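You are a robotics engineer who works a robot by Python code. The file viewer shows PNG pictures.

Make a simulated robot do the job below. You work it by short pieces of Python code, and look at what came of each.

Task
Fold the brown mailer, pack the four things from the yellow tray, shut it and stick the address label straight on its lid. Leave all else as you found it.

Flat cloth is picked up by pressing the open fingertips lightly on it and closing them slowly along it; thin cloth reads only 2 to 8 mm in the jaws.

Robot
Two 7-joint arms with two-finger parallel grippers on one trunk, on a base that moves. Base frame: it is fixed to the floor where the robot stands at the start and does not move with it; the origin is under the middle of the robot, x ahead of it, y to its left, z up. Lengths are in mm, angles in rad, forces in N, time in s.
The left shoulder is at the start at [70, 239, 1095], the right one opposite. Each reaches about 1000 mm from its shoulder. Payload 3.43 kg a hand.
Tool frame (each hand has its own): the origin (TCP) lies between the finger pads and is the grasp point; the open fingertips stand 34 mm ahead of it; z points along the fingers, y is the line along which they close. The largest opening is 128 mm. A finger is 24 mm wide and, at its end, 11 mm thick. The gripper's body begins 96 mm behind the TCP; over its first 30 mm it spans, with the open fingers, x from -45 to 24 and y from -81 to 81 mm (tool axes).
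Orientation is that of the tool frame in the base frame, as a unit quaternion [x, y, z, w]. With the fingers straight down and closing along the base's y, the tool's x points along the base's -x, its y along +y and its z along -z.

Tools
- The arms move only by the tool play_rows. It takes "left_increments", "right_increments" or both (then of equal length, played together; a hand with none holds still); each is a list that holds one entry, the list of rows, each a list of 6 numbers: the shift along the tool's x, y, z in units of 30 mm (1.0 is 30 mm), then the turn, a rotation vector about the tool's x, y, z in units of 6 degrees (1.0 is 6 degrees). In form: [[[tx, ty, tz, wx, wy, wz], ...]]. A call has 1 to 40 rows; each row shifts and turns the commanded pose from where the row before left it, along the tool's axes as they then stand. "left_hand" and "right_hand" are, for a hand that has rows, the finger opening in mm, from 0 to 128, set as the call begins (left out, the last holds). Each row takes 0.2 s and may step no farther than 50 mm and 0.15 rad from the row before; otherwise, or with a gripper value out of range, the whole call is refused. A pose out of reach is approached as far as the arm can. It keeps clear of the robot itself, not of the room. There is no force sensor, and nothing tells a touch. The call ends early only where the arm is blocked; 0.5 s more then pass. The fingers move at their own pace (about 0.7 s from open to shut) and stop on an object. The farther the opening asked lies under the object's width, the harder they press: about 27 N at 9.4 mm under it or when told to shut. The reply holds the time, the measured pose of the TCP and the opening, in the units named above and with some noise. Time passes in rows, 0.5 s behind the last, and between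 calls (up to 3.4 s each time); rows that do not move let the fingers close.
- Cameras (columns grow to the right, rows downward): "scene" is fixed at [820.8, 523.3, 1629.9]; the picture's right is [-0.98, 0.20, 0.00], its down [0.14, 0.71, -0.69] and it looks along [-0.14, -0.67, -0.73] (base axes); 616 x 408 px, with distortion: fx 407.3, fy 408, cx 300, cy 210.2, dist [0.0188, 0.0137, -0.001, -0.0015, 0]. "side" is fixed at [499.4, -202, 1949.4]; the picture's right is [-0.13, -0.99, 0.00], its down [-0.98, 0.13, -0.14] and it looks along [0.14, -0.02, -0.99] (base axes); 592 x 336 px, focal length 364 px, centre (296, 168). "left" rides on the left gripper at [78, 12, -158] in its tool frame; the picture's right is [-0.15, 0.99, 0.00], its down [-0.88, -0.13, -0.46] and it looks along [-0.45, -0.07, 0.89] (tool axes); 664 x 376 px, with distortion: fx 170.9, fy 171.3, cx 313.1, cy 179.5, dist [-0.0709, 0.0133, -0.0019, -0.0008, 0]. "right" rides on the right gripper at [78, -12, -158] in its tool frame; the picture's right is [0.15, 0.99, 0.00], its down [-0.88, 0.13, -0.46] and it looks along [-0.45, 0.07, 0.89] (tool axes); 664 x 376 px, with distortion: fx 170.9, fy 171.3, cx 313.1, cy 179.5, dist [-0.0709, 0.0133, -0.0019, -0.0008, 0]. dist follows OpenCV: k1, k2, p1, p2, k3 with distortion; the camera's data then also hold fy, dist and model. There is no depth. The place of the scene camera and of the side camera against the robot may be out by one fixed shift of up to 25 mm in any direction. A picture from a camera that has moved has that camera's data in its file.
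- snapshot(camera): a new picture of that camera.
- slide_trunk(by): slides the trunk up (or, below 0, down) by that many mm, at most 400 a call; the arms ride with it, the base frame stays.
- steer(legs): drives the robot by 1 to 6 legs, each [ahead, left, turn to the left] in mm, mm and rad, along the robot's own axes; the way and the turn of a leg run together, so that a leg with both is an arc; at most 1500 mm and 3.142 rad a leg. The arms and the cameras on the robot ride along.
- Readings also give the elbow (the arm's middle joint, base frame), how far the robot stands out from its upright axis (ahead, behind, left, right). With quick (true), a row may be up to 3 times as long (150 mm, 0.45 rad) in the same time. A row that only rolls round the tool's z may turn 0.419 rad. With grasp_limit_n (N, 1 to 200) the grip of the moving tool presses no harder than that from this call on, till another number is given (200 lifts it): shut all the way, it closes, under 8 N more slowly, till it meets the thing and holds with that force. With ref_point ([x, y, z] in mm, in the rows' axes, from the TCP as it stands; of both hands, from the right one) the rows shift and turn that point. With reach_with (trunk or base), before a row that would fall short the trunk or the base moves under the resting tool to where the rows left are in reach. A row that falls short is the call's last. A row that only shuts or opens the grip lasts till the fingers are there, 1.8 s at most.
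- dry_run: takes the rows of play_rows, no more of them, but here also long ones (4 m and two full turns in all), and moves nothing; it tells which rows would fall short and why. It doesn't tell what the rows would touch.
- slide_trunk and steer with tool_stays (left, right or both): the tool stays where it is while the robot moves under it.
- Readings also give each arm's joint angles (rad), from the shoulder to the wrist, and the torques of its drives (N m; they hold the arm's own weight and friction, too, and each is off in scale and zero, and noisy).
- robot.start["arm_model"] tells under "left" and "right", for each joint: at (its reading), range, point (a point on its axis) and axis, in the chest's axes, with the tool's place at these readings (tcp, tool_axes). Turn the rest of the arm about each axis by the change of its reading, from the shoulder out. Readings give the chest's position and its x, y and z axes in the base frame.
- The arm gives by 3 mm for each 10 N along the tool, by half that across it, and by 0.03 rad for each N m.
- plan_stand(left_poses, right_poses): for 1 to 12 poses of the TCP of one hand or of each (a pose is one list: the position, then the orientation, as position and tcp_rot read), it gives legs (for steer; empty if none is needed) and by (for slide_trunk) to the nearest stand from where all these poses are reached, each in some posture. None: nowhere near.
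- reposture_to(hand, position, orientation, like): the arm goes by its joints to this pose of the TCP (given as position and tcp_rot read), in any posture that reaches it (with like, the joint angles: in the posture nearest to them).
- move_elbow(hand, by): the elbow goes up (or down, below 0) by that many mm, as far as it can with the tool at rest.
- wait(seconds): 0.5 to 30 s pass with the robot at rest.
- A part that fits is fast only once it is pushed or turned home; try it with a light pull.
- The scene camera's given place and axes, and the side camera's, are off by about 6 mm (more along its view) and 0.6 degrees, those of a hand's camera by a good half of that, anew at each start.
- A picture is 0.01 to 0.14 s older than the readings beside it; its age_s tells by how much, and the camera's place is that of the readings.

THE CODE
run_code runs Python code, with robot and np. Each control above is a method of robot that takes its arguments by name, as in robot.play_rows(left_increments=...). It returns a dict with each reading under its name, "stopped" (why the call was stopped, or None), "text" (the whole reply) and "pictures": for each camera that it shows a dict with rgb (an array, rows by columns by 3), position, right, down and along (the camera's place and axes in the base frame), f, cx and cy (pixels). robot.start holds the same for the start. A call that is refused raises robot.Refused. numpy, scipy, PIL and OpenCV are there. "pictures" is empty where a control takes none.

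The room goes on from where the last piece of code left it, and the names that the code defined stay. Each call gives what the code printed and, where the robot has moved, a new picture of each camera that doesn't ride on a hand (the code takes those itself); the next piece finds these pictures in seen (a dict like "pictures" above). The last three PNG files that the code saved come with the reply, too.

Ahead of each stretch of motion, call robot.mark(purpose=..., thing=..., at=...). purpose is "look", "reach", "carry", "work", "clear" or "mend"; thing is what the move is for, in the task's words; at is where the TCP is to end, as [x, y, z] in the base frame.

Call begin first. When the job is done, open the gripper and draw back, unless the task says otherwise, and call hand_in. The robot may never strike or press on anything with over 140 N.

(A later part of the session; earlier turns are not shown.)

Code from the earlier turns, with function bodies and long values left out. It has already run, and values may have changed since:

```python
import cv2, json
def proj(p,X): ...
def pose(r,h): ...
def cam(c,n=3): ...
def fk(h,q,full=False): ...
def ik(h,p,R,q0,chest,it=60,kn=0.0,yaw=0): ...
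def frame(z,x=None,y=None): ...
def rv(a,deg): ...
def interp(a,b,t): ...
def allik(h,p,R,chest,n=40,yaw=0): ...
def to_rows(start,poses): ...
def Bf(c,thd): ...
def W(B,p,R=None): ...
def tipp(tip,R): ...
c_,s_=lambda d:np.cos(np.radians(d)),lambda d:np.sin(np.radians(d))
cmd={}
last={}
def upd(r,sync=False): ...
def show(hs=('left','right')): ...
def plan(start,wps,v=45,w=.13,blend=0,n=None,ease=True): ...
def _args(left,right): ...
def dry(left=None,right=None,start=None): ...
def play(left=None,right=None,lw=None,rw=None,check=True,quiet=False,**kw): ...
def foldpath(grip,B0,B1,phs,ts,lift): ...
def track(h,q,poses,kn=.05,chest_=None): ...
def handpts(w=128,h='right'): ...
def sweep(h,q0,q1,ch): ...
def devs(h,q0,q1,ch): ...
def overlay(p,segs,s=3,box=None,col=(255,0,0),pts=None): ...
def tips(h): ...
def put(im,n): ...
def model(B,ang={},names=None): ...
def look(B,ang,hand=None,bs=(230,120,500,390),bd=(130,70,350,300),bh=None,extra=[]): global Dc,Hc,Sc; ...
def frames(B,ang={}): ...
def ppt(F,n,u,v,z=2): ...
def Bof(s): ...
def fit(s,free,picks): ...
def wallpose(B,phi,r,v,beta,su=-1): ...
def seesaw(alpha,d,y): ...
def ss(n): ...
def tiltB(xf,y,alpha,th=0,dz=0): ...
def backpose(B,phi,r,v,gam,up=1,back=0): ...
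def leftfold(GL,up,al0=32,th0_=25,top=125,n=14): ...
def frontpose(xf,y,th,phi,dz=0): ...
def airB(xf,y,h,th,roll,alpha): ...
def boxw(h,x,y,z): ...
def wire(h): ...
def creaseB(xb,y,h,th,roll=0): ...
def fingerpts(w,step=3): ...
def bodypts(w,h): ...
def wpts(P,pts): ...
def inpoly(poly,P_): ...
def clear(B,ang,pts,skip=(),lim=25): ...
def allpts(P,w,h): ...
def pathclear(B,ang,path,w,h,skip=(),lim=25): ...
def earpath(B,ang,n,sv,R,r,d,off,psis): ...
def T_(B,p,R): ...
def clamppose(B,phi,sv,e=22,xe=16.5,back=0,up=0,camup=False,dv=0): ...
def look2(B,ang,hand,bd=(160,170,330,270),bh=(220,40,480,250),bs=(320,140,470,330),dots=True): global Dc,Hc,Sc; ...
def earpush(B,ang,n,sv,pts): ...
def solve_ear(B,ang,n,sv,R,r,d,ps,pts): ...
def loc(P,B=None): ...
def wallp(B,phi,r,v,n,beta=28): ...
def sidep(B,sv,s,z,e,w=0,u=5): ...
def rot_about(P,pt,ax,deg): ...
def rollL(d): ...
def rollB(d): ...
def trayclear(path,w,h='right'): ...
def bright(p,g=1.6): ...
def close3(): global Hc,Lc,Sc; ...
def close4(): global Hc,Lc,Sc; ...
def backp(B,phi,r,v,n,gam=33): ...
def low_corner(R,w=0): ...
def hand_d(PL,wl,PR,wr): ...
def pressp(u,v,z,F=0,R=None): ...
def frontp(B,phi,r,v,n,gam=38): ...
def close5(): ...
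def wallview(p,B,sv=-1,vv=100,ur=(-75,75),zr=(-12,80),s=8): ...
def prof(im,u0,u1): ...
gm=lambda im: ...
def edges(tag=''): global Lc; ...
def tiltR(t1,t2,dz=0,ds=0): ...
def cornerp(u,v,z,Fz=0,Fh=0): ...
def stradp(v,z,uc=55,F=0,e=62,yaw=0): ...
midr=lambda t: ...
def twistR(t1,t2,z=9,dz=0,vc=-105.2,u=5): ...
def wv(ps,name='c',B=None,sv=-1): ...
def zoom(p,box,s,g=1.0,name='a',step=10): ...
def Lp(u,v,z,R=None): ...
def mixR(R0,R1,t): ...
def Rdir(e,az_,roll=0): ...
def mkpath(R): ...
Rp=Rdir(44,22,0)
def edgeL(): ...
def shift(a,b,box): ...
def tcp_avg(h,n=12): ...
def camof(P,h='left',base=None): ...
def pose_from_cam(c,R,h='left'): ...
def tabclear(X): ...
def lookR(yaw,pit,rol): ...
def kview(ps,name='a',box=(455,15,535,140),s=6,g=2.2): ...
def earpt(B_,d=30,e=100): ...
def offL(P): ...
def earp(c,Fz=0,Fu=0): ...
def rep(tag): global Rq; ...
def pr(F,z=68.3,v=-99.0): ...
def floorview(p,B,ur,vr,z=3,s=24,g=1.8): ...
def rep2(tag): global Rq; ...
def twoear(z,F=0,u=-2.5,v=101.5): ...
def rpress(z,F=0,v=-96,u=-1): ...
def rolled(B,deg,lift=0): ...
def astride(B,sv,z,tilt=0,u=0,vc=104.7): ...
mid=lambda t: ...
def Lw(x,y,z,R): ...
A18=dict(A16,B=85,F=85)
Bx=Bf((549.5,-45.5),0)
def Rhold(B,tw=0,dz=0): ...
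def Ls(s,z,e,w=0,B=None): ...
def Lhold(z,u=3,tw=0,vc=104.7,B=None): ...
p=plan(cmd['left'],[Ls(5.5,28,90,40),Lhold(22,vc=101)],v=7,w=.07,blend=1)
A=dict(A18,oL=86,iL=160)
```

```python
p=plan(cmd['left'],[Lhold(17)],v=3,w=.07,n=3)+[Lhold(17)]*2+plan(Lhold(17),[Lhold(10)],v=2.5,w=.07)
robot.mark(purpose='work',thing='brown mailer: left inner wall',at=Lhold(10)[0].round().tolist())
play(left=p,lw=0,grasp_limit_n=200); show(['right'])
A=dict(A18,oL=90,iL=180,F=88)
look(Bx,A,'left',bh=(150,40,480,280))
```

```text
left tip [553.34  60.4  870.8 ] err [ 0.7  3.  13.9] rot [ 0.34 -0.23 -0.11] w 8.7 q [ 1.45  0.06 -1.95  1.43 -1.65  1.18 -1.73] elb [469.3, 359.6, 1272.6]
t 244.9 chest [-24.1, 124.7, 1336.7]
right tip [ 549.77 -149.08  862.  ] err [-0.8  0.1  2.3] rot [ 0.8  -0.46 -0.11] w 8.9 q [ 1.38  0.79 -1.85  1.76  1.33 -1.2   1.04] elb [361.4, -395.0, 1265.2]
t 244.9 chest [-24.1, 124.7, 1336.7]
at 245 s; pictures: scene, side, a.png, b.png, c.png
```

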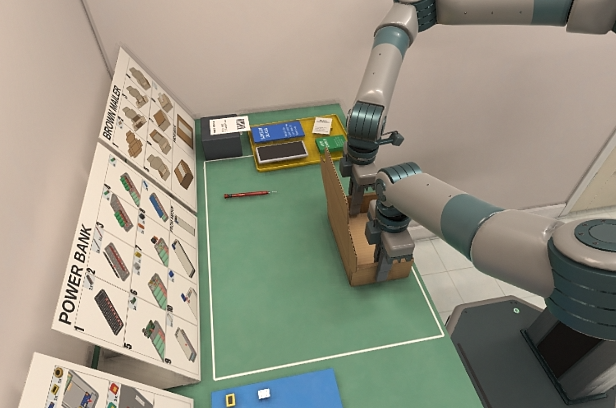

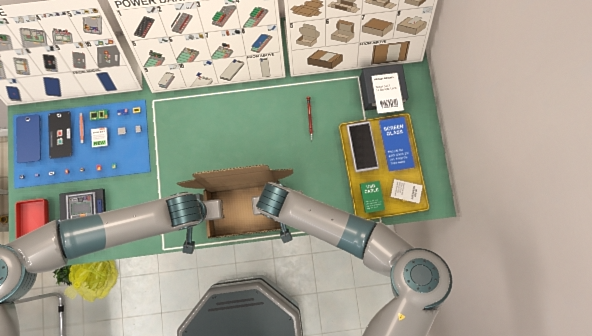

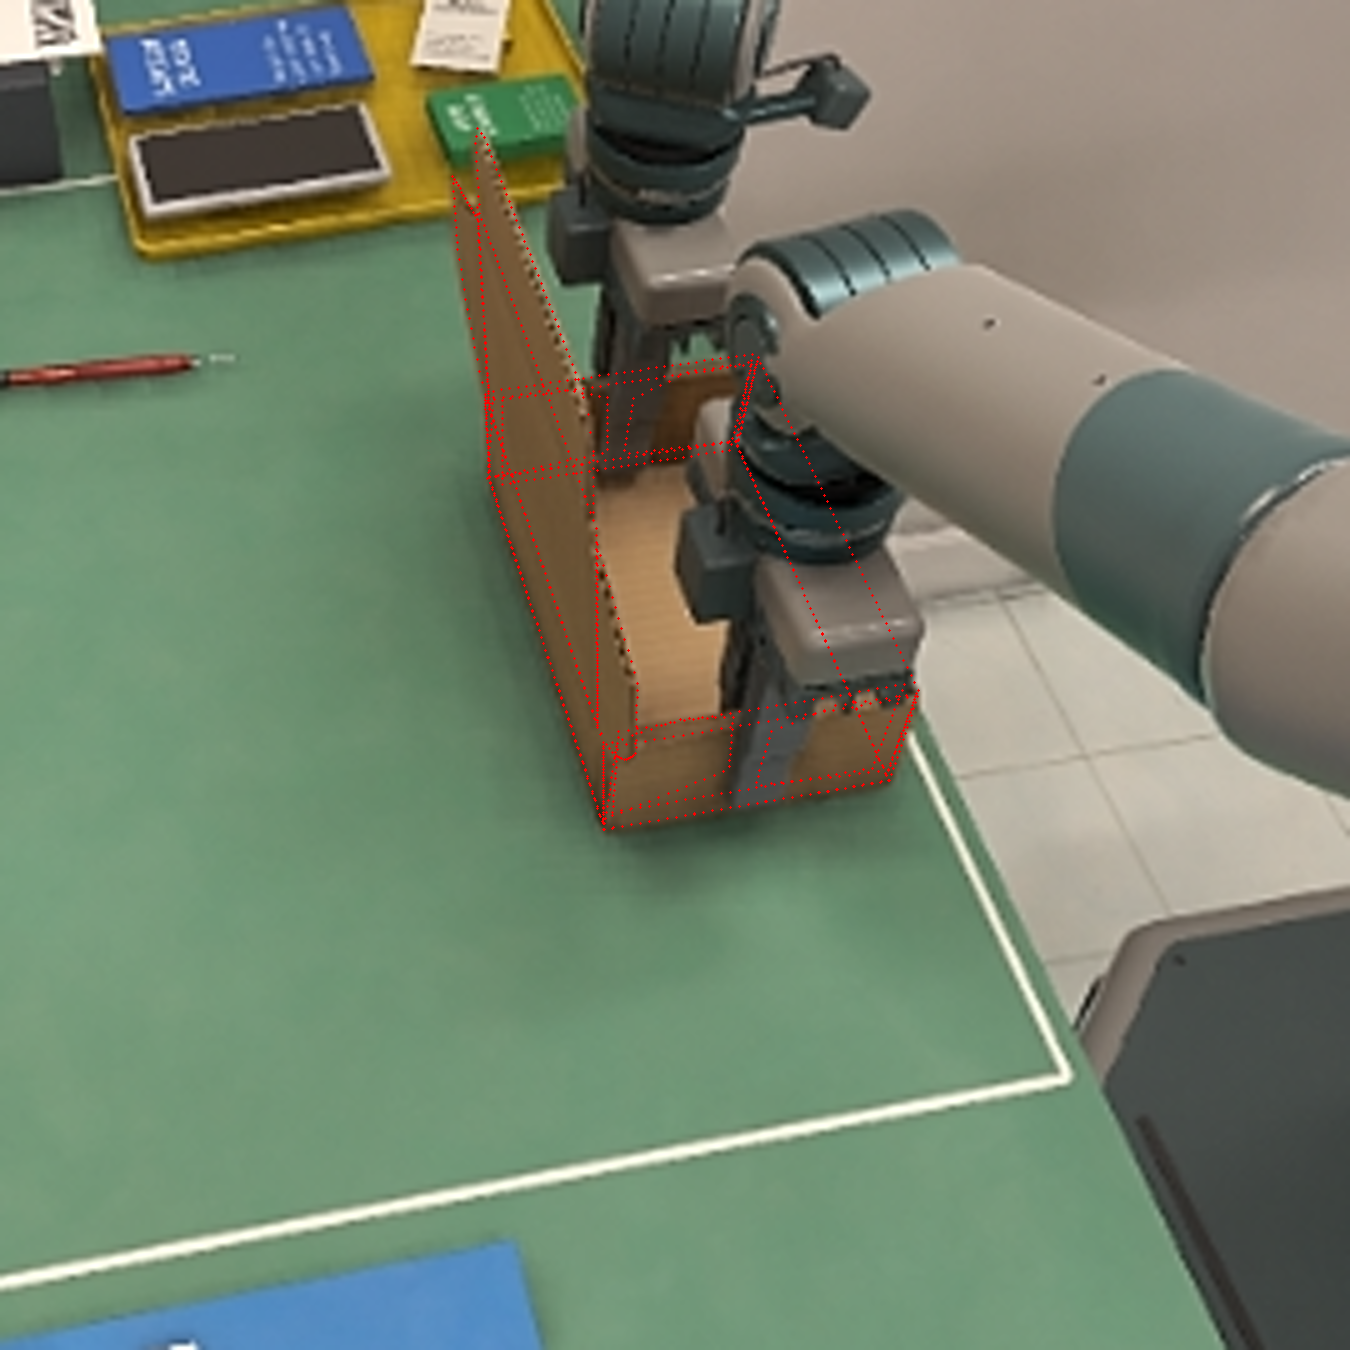

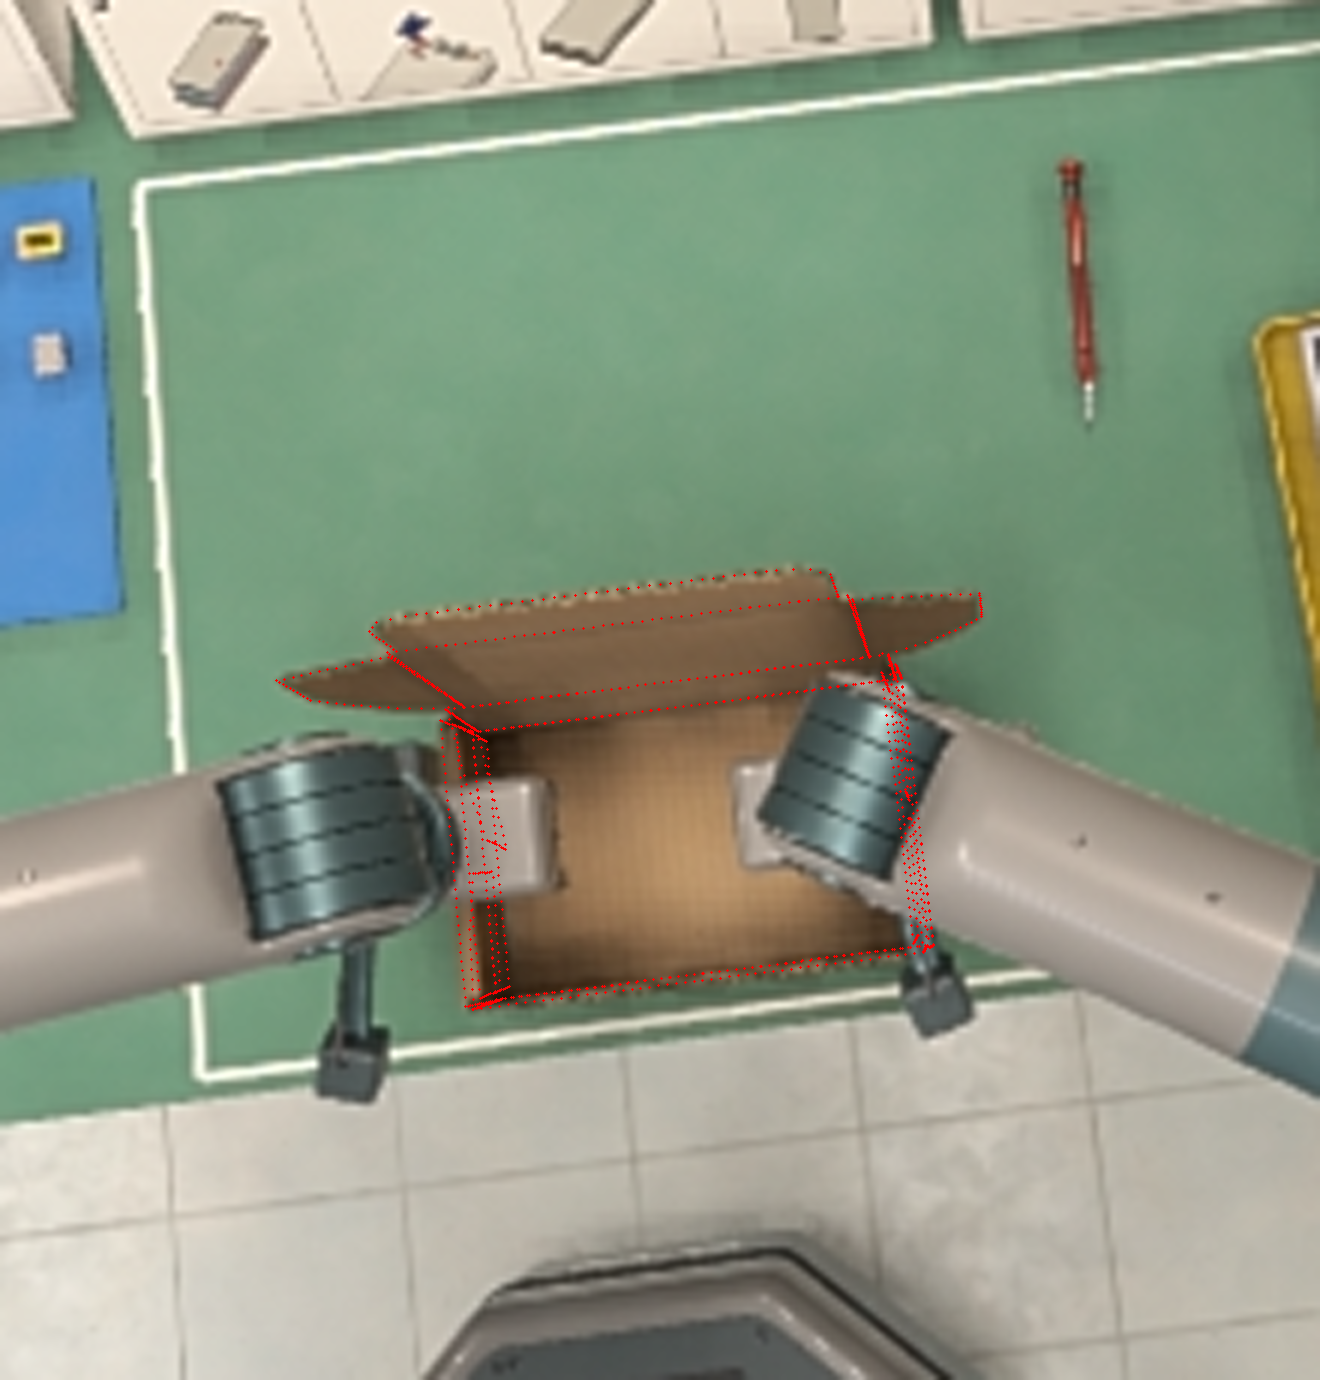

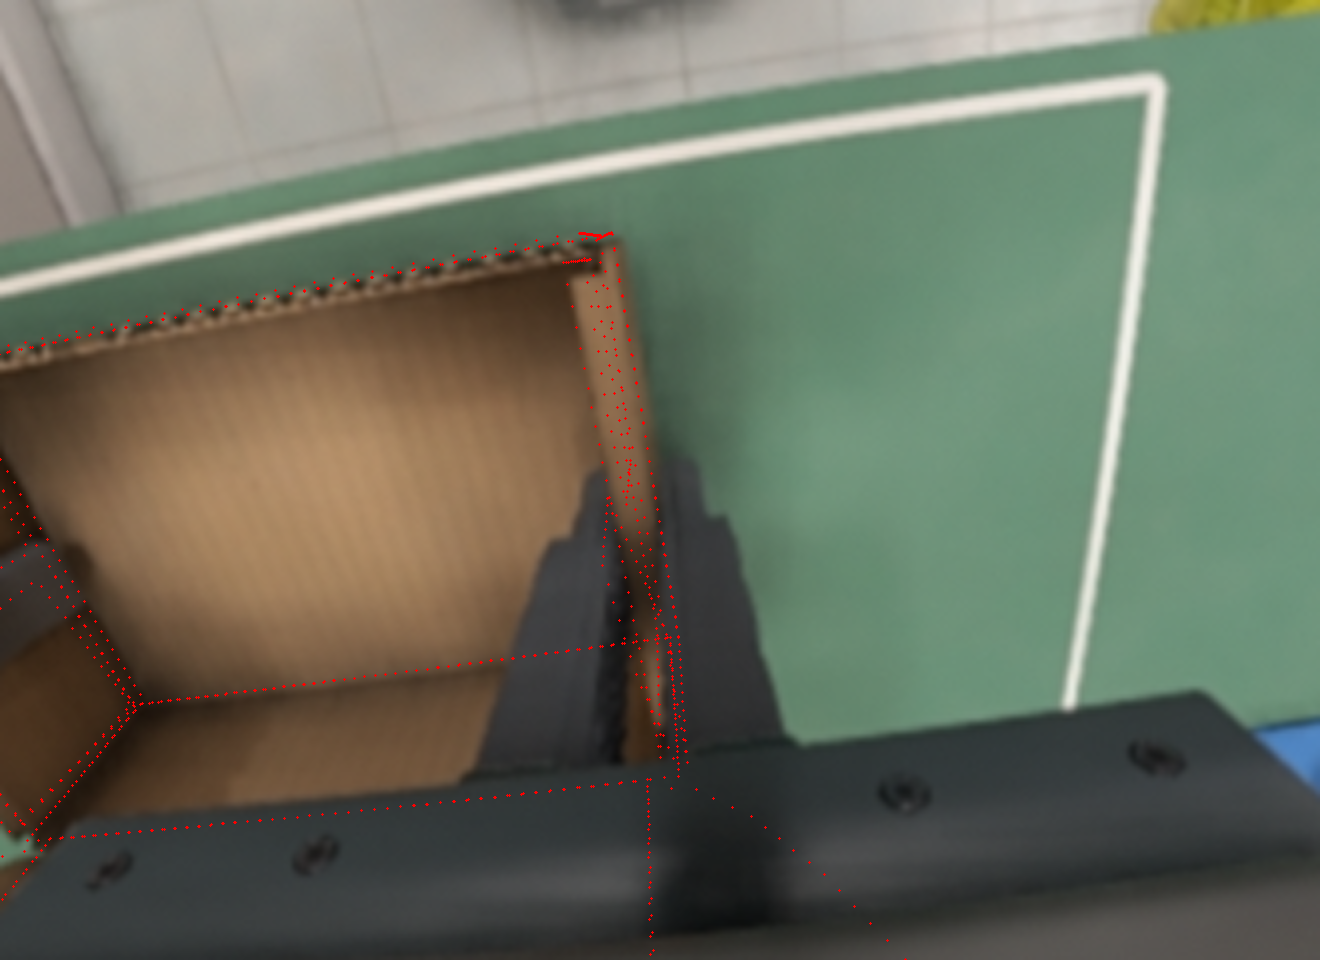

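```python
HR=cam('right',8); HL=cam('left',8)
put(overlay(HR,list(model(Bx,A).values()),3,(60,0,600,300)),'a')
print(proj(HR,np.array([W(Bx,np.array([u,100,3.]),np.eye(3))[0] for u in (-49,-22,22,49)])))
print(proj(HL,np.array([W(Bx,np.array([u,-100,3.]),np.eye(3))[0] for u in (-49,-22,22,49)])))
```

```text
[[477.7  147.79]
 [466.89 166.89]
 [451.02 194.26]
 [442.22 209.05]]
[[144.98 144.3 ]
 [156.16 163.74]
 [172.54 191.63]
 [181.62 206.72]]
at 245 s; pictures: a.png
```

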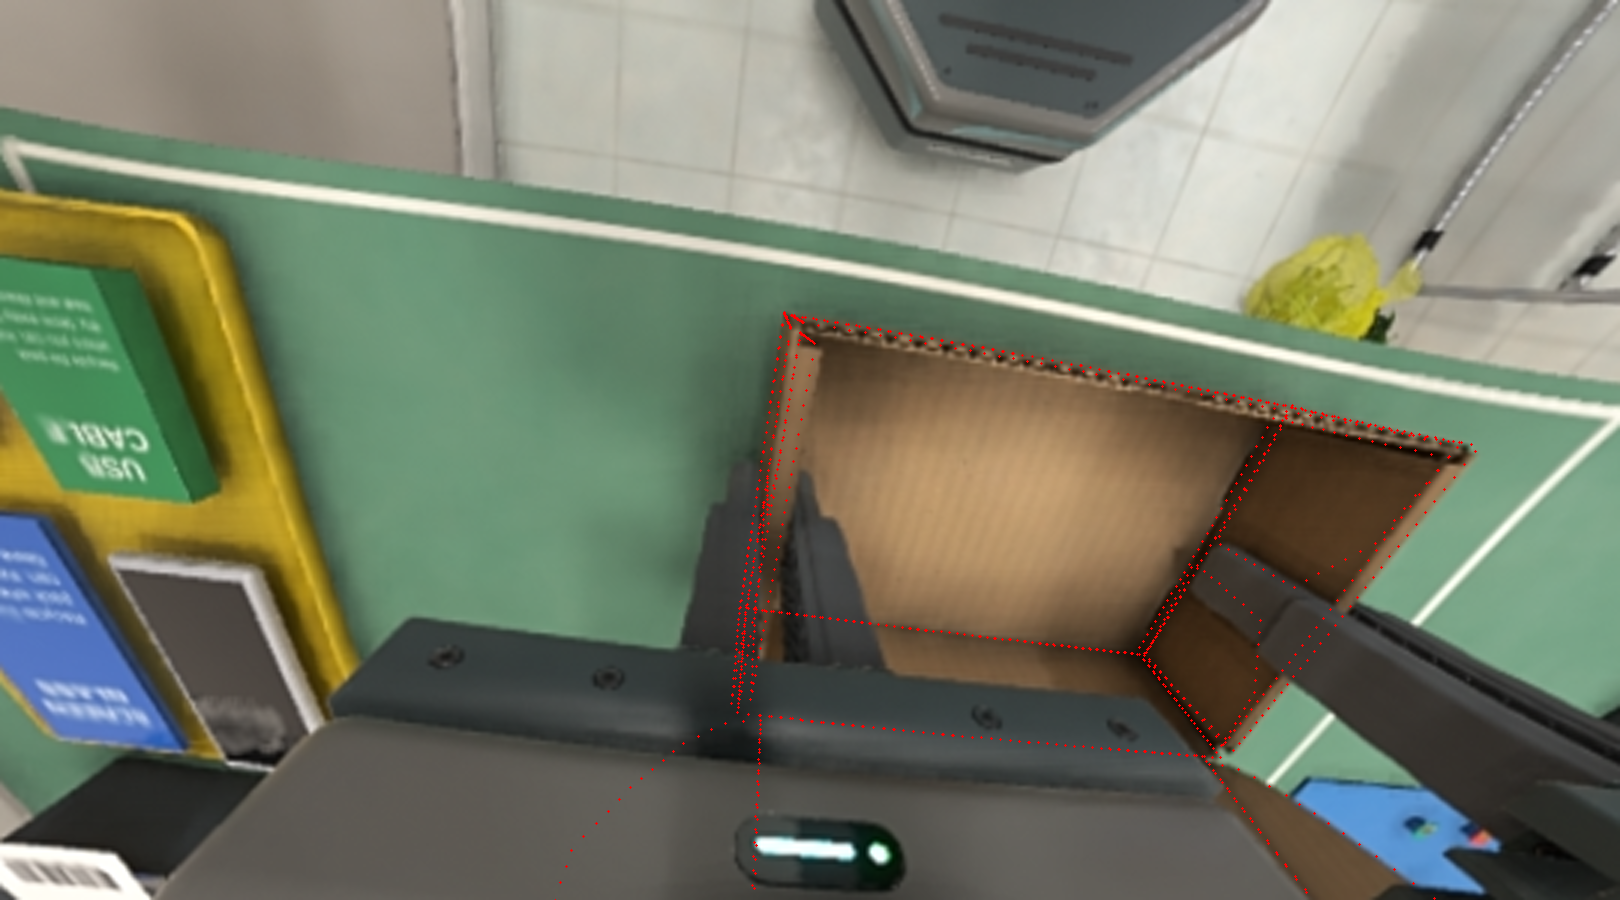

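```python
def wv(p,sv,g=2.6):
    im,us,zs_=wallview(p,Bx,sv,100); im=np.clip(im.astype(float)*g,0,255).astype(np.uint8).copy()
    for z in (0,3,63,66,69):
        Y=int((80-z)*8); cv2.line(im,(0,Y),(30,Y),(255,0,0),1); cv2.line(im,(im.shape[1]-30,Y),(im.shape[1],Y),(255,0,0),1); cv2.putText(im,str(z),(32,Y+4),0,.4,(255,0,0),1)
    return im
put(np.vstack([wv(HR,1),wv(HL,-1)]),'a')
```

```text
at 245 s; pictures: a.png
```

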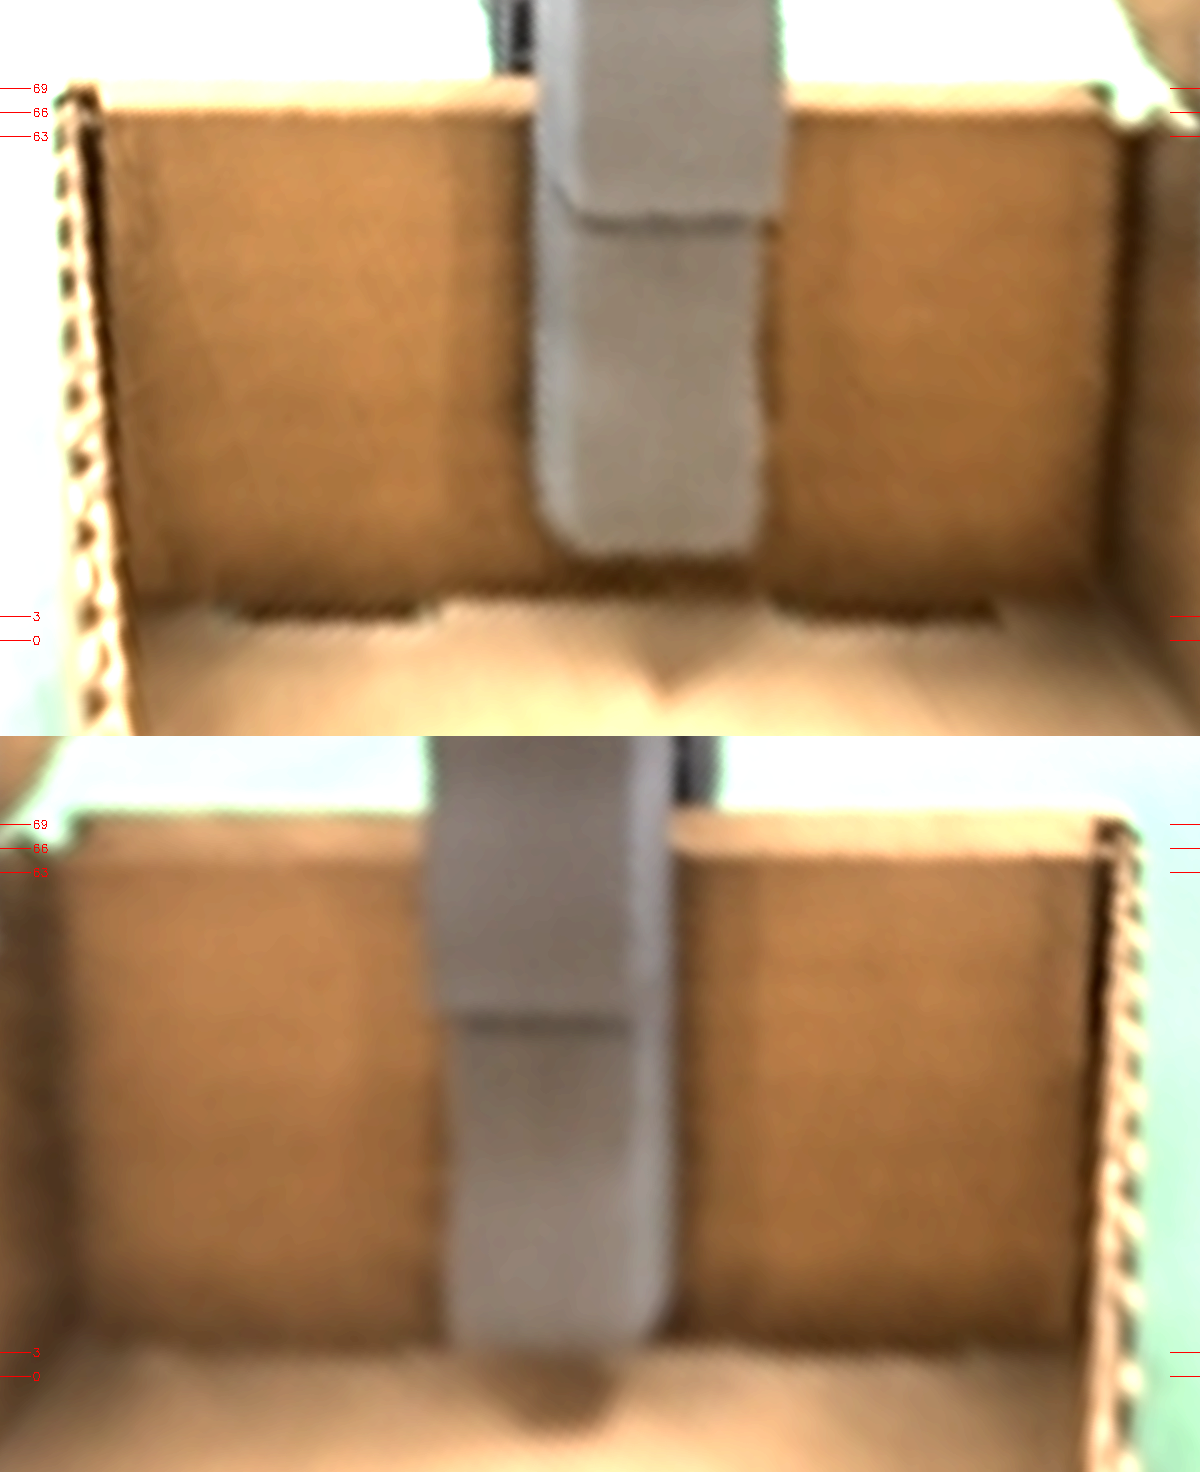

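```python
robot.mark(purpose='work',thing='brown mailer: left inner wall',at=Lhold(8)[0].round().tolist())
play(left=plan(cmd['left'],[Lhold(8)],n=3)+[Lhold(8)]*2,lw=0,grasp_limit_n=9); show(['right'])
HR1=cam('right',8)
put(np.vstack([wv(HR,1),wv(HR1,1)]),'a')
```

```text
left tip [554.3  59.3 860.3] err [1.6 2.1 5.4] rot [ 0.   -0.34 -0.23] w 9.6 q [ 1.44  0.06 -1.95  1.43 -1.66  1.17 -1.73] elb [469.1, 358.3, 1268.3]
t 246.0 chest [-21.9, 124.8, 1334.4]
right tip [ 549.7  -149.21  861.9 ] err [-0.8 -0.1  2.2] rot [ 0.91 -0.35 -0.22] w 8.9 q [ 1.38  0.79 -1.85  1.76  1.33 -1.2   1.05] elb [359.9, -395.2, 1265.2]
t 246.0 chest [-21.9, 124.8, 1334.4]
at 246 s; pictures: scene, side, a.png
```

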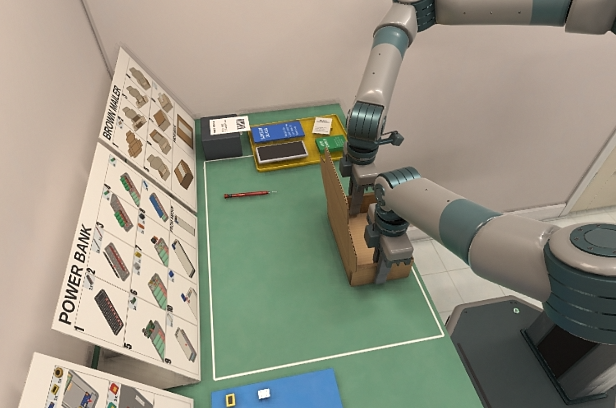

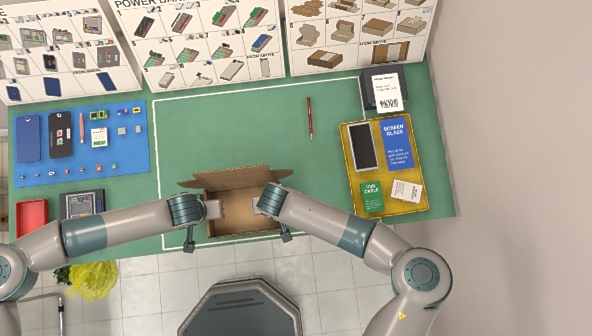

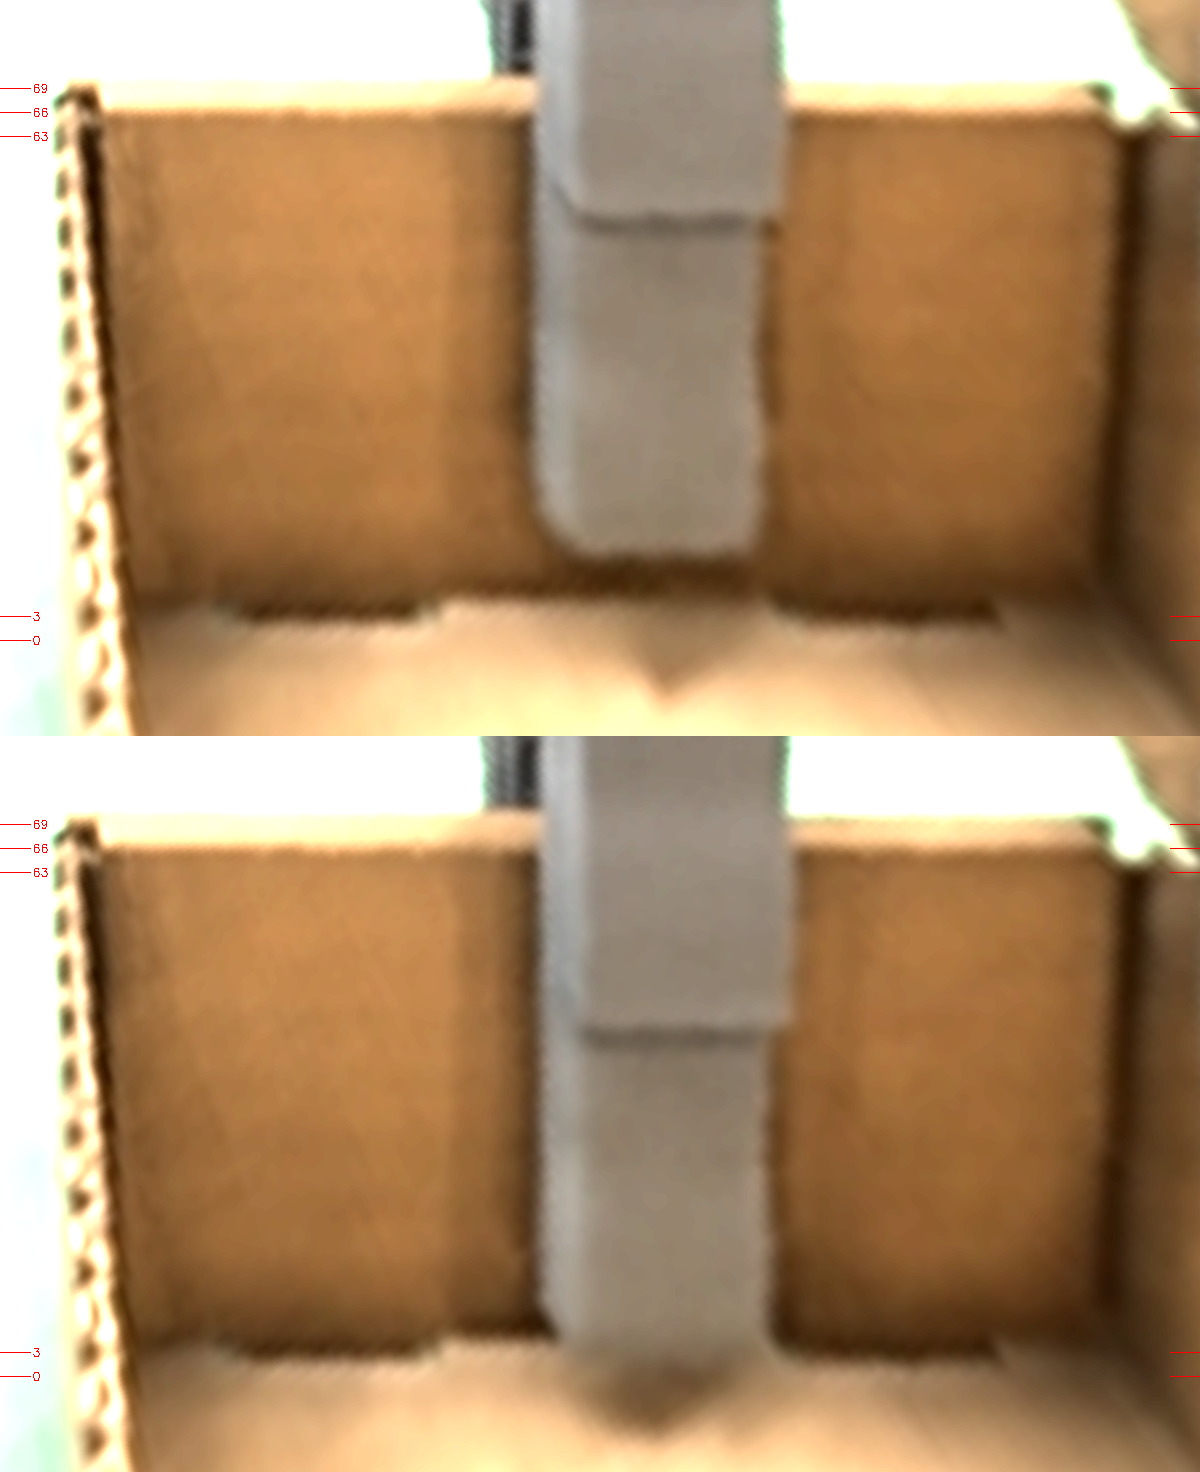

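```python
Mx=np.diag([1,-1,1.])
def RdirR(e,az,roll=0): return Mx@Rdir(e,az,roll)@Mx
print(np.round(Rp,2)); print(np.round(Rdir(44,22),2))
def prR(F,z=68.3,v=99.5,u=-42,R=None):
    P=pressp(u,v,z,F,RdirR(44,22) if R is None else R); return (P[0]+[0,1.0,0],P[1])
PL=pose(last,'left')
for e,az,u in [(44,22,-45),(50,22,-40),(55,25,-40),(55,35,-40),(60,40,-40),(50,15,-35),(60,25,-40)]:
    P=prR(0,u=u,R=RdirR(e,az)); print(e,az,u,hand_d(PL,9.6,P,0),clear(Bx,A,allpts(P,0,'right'),lim=15))
```

```text
[[ 0.26 -0.93  0.27]
 [-0.64 -0.37 -0.67]
 [ 0.72  0.   -0.69]]
[[ 0.26 -0.93  0.27]
 [-0.64 -0.37 -0.67]
 [ 0.72  0.   -0.69]]
44 22 -45 (np.float64(21.1), array([ -8., 110.,  87.])) {'F': 14.0, 'eFL': 6.5, 'oL': 5.4, 'iL': 3.8}
50 22 -40 (np.float64(9.8), array([-42.,  79., 281.])) {'eFL': 6.6, 'oL': 5.4, 'iL': 3.8}
55 25 -40 (np.float64(8.4), array([-20.,  44., 188.])) {'eFL': 6.6, 'oL': 5.0, 'iL': 3.8}
55 35 -40 (np.float64(9.3), array([-42.,  79., 281.])) {'eFL': 6.8, 'oL': 4.1, 'iL': 3.8}
60 40 -40 (np.float64(8.6), array([-96., 100., 191.])) {'eFL': 6.7, 'oL': 3.8, 'iL': 3.8}
50 15 -35 (np.float64(7.3), array([-20.,  44., 188.])) {'eFL': 6.8, 'oL': 6.3, 'iL': 3.7}
60 25 -40 (np.float64(6.6), array([-42.,  79., 281.])) {'eFL': 6.6, 'oL': 5.0, 'iL': 3.8}
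at 246 s; pictures: none, as the robot has not moved
```

```python
Pup=Rhold(Bx,0,62)
Rq=RdirR(45,22)
Ph=prR(0,z=76,u=-44,v=97,R=Rq)
Pm=T_(Bx,np.array([-32,-20,100.]),mixR(Pup[1],Rq,.62))
p1=plan(cmd['right'],[Rhold(Bx,0,2),Pup],v=30,blend=0)
pall=plan(cmd['right'],[Pup,Pm,prR(0,z=86,u=-47,v=70,R=Rq),Ph],v=35,w=.14,blend=1.5)
print(len(pall),dry(right=pall))
Q,e,m,dq,EL=track('right',np.array(last['right_joint angles']),pall); print(np.round(Q[[0,len(Q)//2,-1]],2),e,m,dq,EL[:,1].min())
print(min(hand_d(PL,9.6,P,20)[0] for P in pall), pathclear(Bx,A,pall[4:],20,'right'))
for P in pall: print(np.round(loc(P)[0] if isinstance(loc(P),tuple) else loc(P)),end=' ')
```

```text
19 every row is in reach
[[ 1.37  0.79 -1.82  1.76  1.34 -1.23  1.03]
 [ 1.24  0.94 -1.53  1.84  1.67 -1.11  1.75]
 [ 0.66  0.79 -1.01  2.09  1.07 -0.94  3.  ]] 0.030362045507921986 0.0 0.2563561941851915 -450.002629717537
8.9 {'eFR': 21.2, 'oR': 14.0, 'iR': 13.7, 'F': 12.6, 'eFL': 14.0, 'oL': 11.7, 'iL': 11.4}
[   1. -104.   22.] [   1. -104.   46.] [ -1. -99.  76.] [ -6. -90.  79.] [-10. -81.  82.] [-14. -72.  84.] [-18. -63.  86.] [-21. -54.  89.] [-24. -44.  92.] [-27. -36.  95.] [-30. -27.  98.] [-33. -15.  99.] [-35.   2.  99.] [-37.  20.  98.] [-39.  38.  97.] [-41.  55.  96.] [-43.  73.  94.] [-42.  95.  88.] [-41. 106.  84.]
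at 246 s; pictures: scene, side
```

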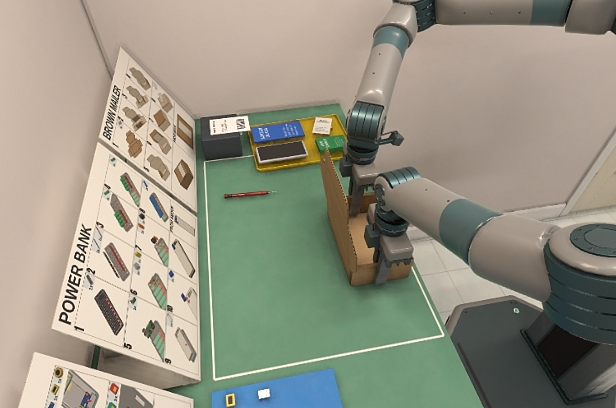

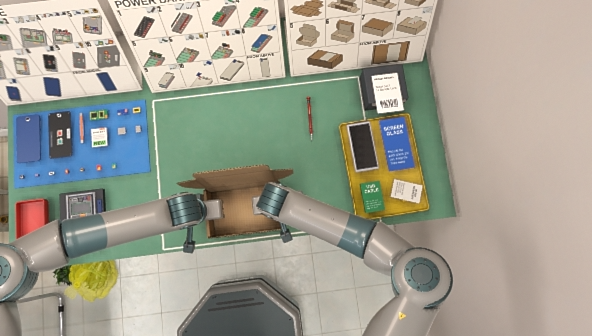

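```python
def Rlean(e,az):
    z=np.array([s_(az)*c_(e),c_(az)*c_(e),-s_(e)]); x=np.array([-c_(az),s_(az),0]); return np.c_[x,np.cross(z,x),z]
def prR(F,z=68.3,v=99.3,u=-43,R=None,t=9.5):
    R=Rq if R is None else R
    h=R[:,2].copy(); h[2]=0; ce=np.linalg.norm(h); h/=ce; se=-R[2,2]
    up=R[:,1]*np.sign(R[2,1])
    P=T_(Bx,np.array([u,v,z])+t*up+F*(.15*se*ce*h+[0,0,-.15-.15*se*se]),R); return (P[0]+[0,1.0,0],P[1])
for e,az,u in [(45,22,-44),(45,15,-44),(45,10,-44),(50,15,-44),(50,22,-44),(55,20,-44),(40,10,-42),(40,5,-42),(55,30,-42),(60,30,-42)]:
    R_=Rlean(e,az); P=prR(0,u=u,R=R_); P2=prR(50,u=u,R=R_)
    print(e,az,u,hand_d(PL,9.6,P,0),clear(Bx,A,allpts(P,0,'right'),lim=18), np.round(track('right',np.array(last['right_joint angles']),plan(cmd['right'],[Pup,P]))[0][-1],2))
```

```text
45 22 -44 (np.float64(19.9), array([ -8., 110.,  84.])) {'F': 13.3, 'eFL': 5.6, 'oL': 5.4, 'iL': 2.6} [ 0.96  0.87 -1.45  2.08  1.03 -0.68  1.62]
45 15 -44 (np.float64(19.4), array([-20.,  44., 188.])) {'F': 13.1, 'eFL': 6.1, 'oL': 6.7, 'iL': 2.7} [ 1.01  0.86 -1.48  2.02  1.26 -0.65  1.35]
45 10 -44 (np.float64(14.7), array([-20.,  44., 188.])) {'F': 13.0, 'eFL': 6.6, 'oL': 7.3, 'iL': 2.6} [ 1.03  0.85 -1.48  1.97  1.41 -0.67  1.15]
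50 15 -44 (np.float64(17.2), array([-20.,  44., 188.])) {'F': 13.1, 'eFL': 6.2, 'oL': 6.6, 'iL': 2.8} [ 1.05  0.83 -1.5   2.03  1.22 -0.76  1.43]
50 22 -44 (np.float64(19.4), array([-76., 100., 211.])) {'F': 13.4, 'eFL': 5.7, 'oL': 5.5, 'iL': 2.7} [ 1.02  0.83 -1.48  2.08  1.03 -0.78  1.67]
55 20 -44 (np.float64(10.8), array([-76., 100., 211.])) {'F': 13.3, 'eFL': 5.9, 'oL': 6.0, 'iL': 2.9} [ 1.09  0.79 -1.52  2.07  1.09 -0.87  1.65]
40 10 -42 (np.float64(16.9), array([-20.,  44., 188.])) {'F': 14.9, 'eFL': 6.4, 'oL': 7.5, 'iL': 2.6} [ 0.97  0.87 -1.45  1.94  1.52 -0.59  1.01]
40 5 -42 (np.float64(13.3), array([-20.,  44., 188.])) {'F': 14.9, 'eFL': 7.1, 'oL': 8.2, 'iL': 2.8} [ 0.97  0.86 -1.42  1.89  1.67 -0.66  0.82]
55 30 -42 (np.float64(8.3), array([-76., 100., 211.])) {'F': 15.8, 'eFL': 5.7, 'oL': 4.3, 'iL': 2.9} [ 1.04  0.78 -1.48  2.13  0.9  -0.94  1.93]
60 30 -42 (np.float64(7.9), array([-76., 100., 211.])) {'F': 15.9, 'eFL': 5.8, 'oL': 4.4, 'iL': 3.0} [ 1.1   0.74 -1.51  2.11  0.96 -1.03  1.95]
at 246 s; pictures: none, as the robot has not moved
```

```python
Rq=Rlean(48,15)
Ph=prR(0,z=73,u=-44)
robot.mark(purpose='reach',thing='brown mailer: top of left inner wall',at=Ph[0].round().tolist())
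Pup=Rhold(Bx,0,60)
p1=plan(cmd['right'],[Rhold(Bx,0,0)],n=1)+plan(Rhold(Bx,0,0),[Pup],v=25,n=3)
Pm=T_(Bx,np.array([-30,10,98.]),mixR(Pup[1],Rq,.7))
p2=plan(Pup,[Pm,prR(0,z=86,u=-46,v=82),Ph],v=35,w=.14,blend=1.5)
print(len(p2),dry(right=p1+p2),min(hand_d(PL,9.6,P,0)[0] for P in p2), pathclear(Bx,A,p2,0,'right'))
play(right=p1,rw=20,grasp_limit_n=200,quiet=True)
play(right=p2,rw=0); show(['left'])
look(Bx,A,'right',bh=(170,40,500,280))
```

```text
9 every row is in reach 15.7 {'eFR': 20.4, 'eBR': 21.1, 'oR': 11.1, 'iR': 10.9, 'F': 14.8, 'eFL': 10.5, 'oL': 9.6, 'iL': 7.4}
right tip [504.4   61.05 927.21] err [-2.94 -0.54 -0.82] rot [-0.05 -0.01 -0.02] w 0.0 q [ 1.15  0.85 -1.63  2.05  1.21 -0.64  1.48] elb [320.2, -412.8, 1208.6]
t 250.2 chest [-23.3, 124.6, 1335.7]
left tip [553.84  60.1  860.3 ] err [1.2 2.9 5.4] rot [ 0.   -0.23 -0.23] w 9.5 q [ 1.44  0.06 -1.95  1.43 -1.66  1.17 -1.73] elb [465.7, 361.7, 1268.3]
t 250.2 chest [-23.3, 124.6, 1335.7]
at 250 s; pictures: scene, side, a.png, b.png, c.png
```

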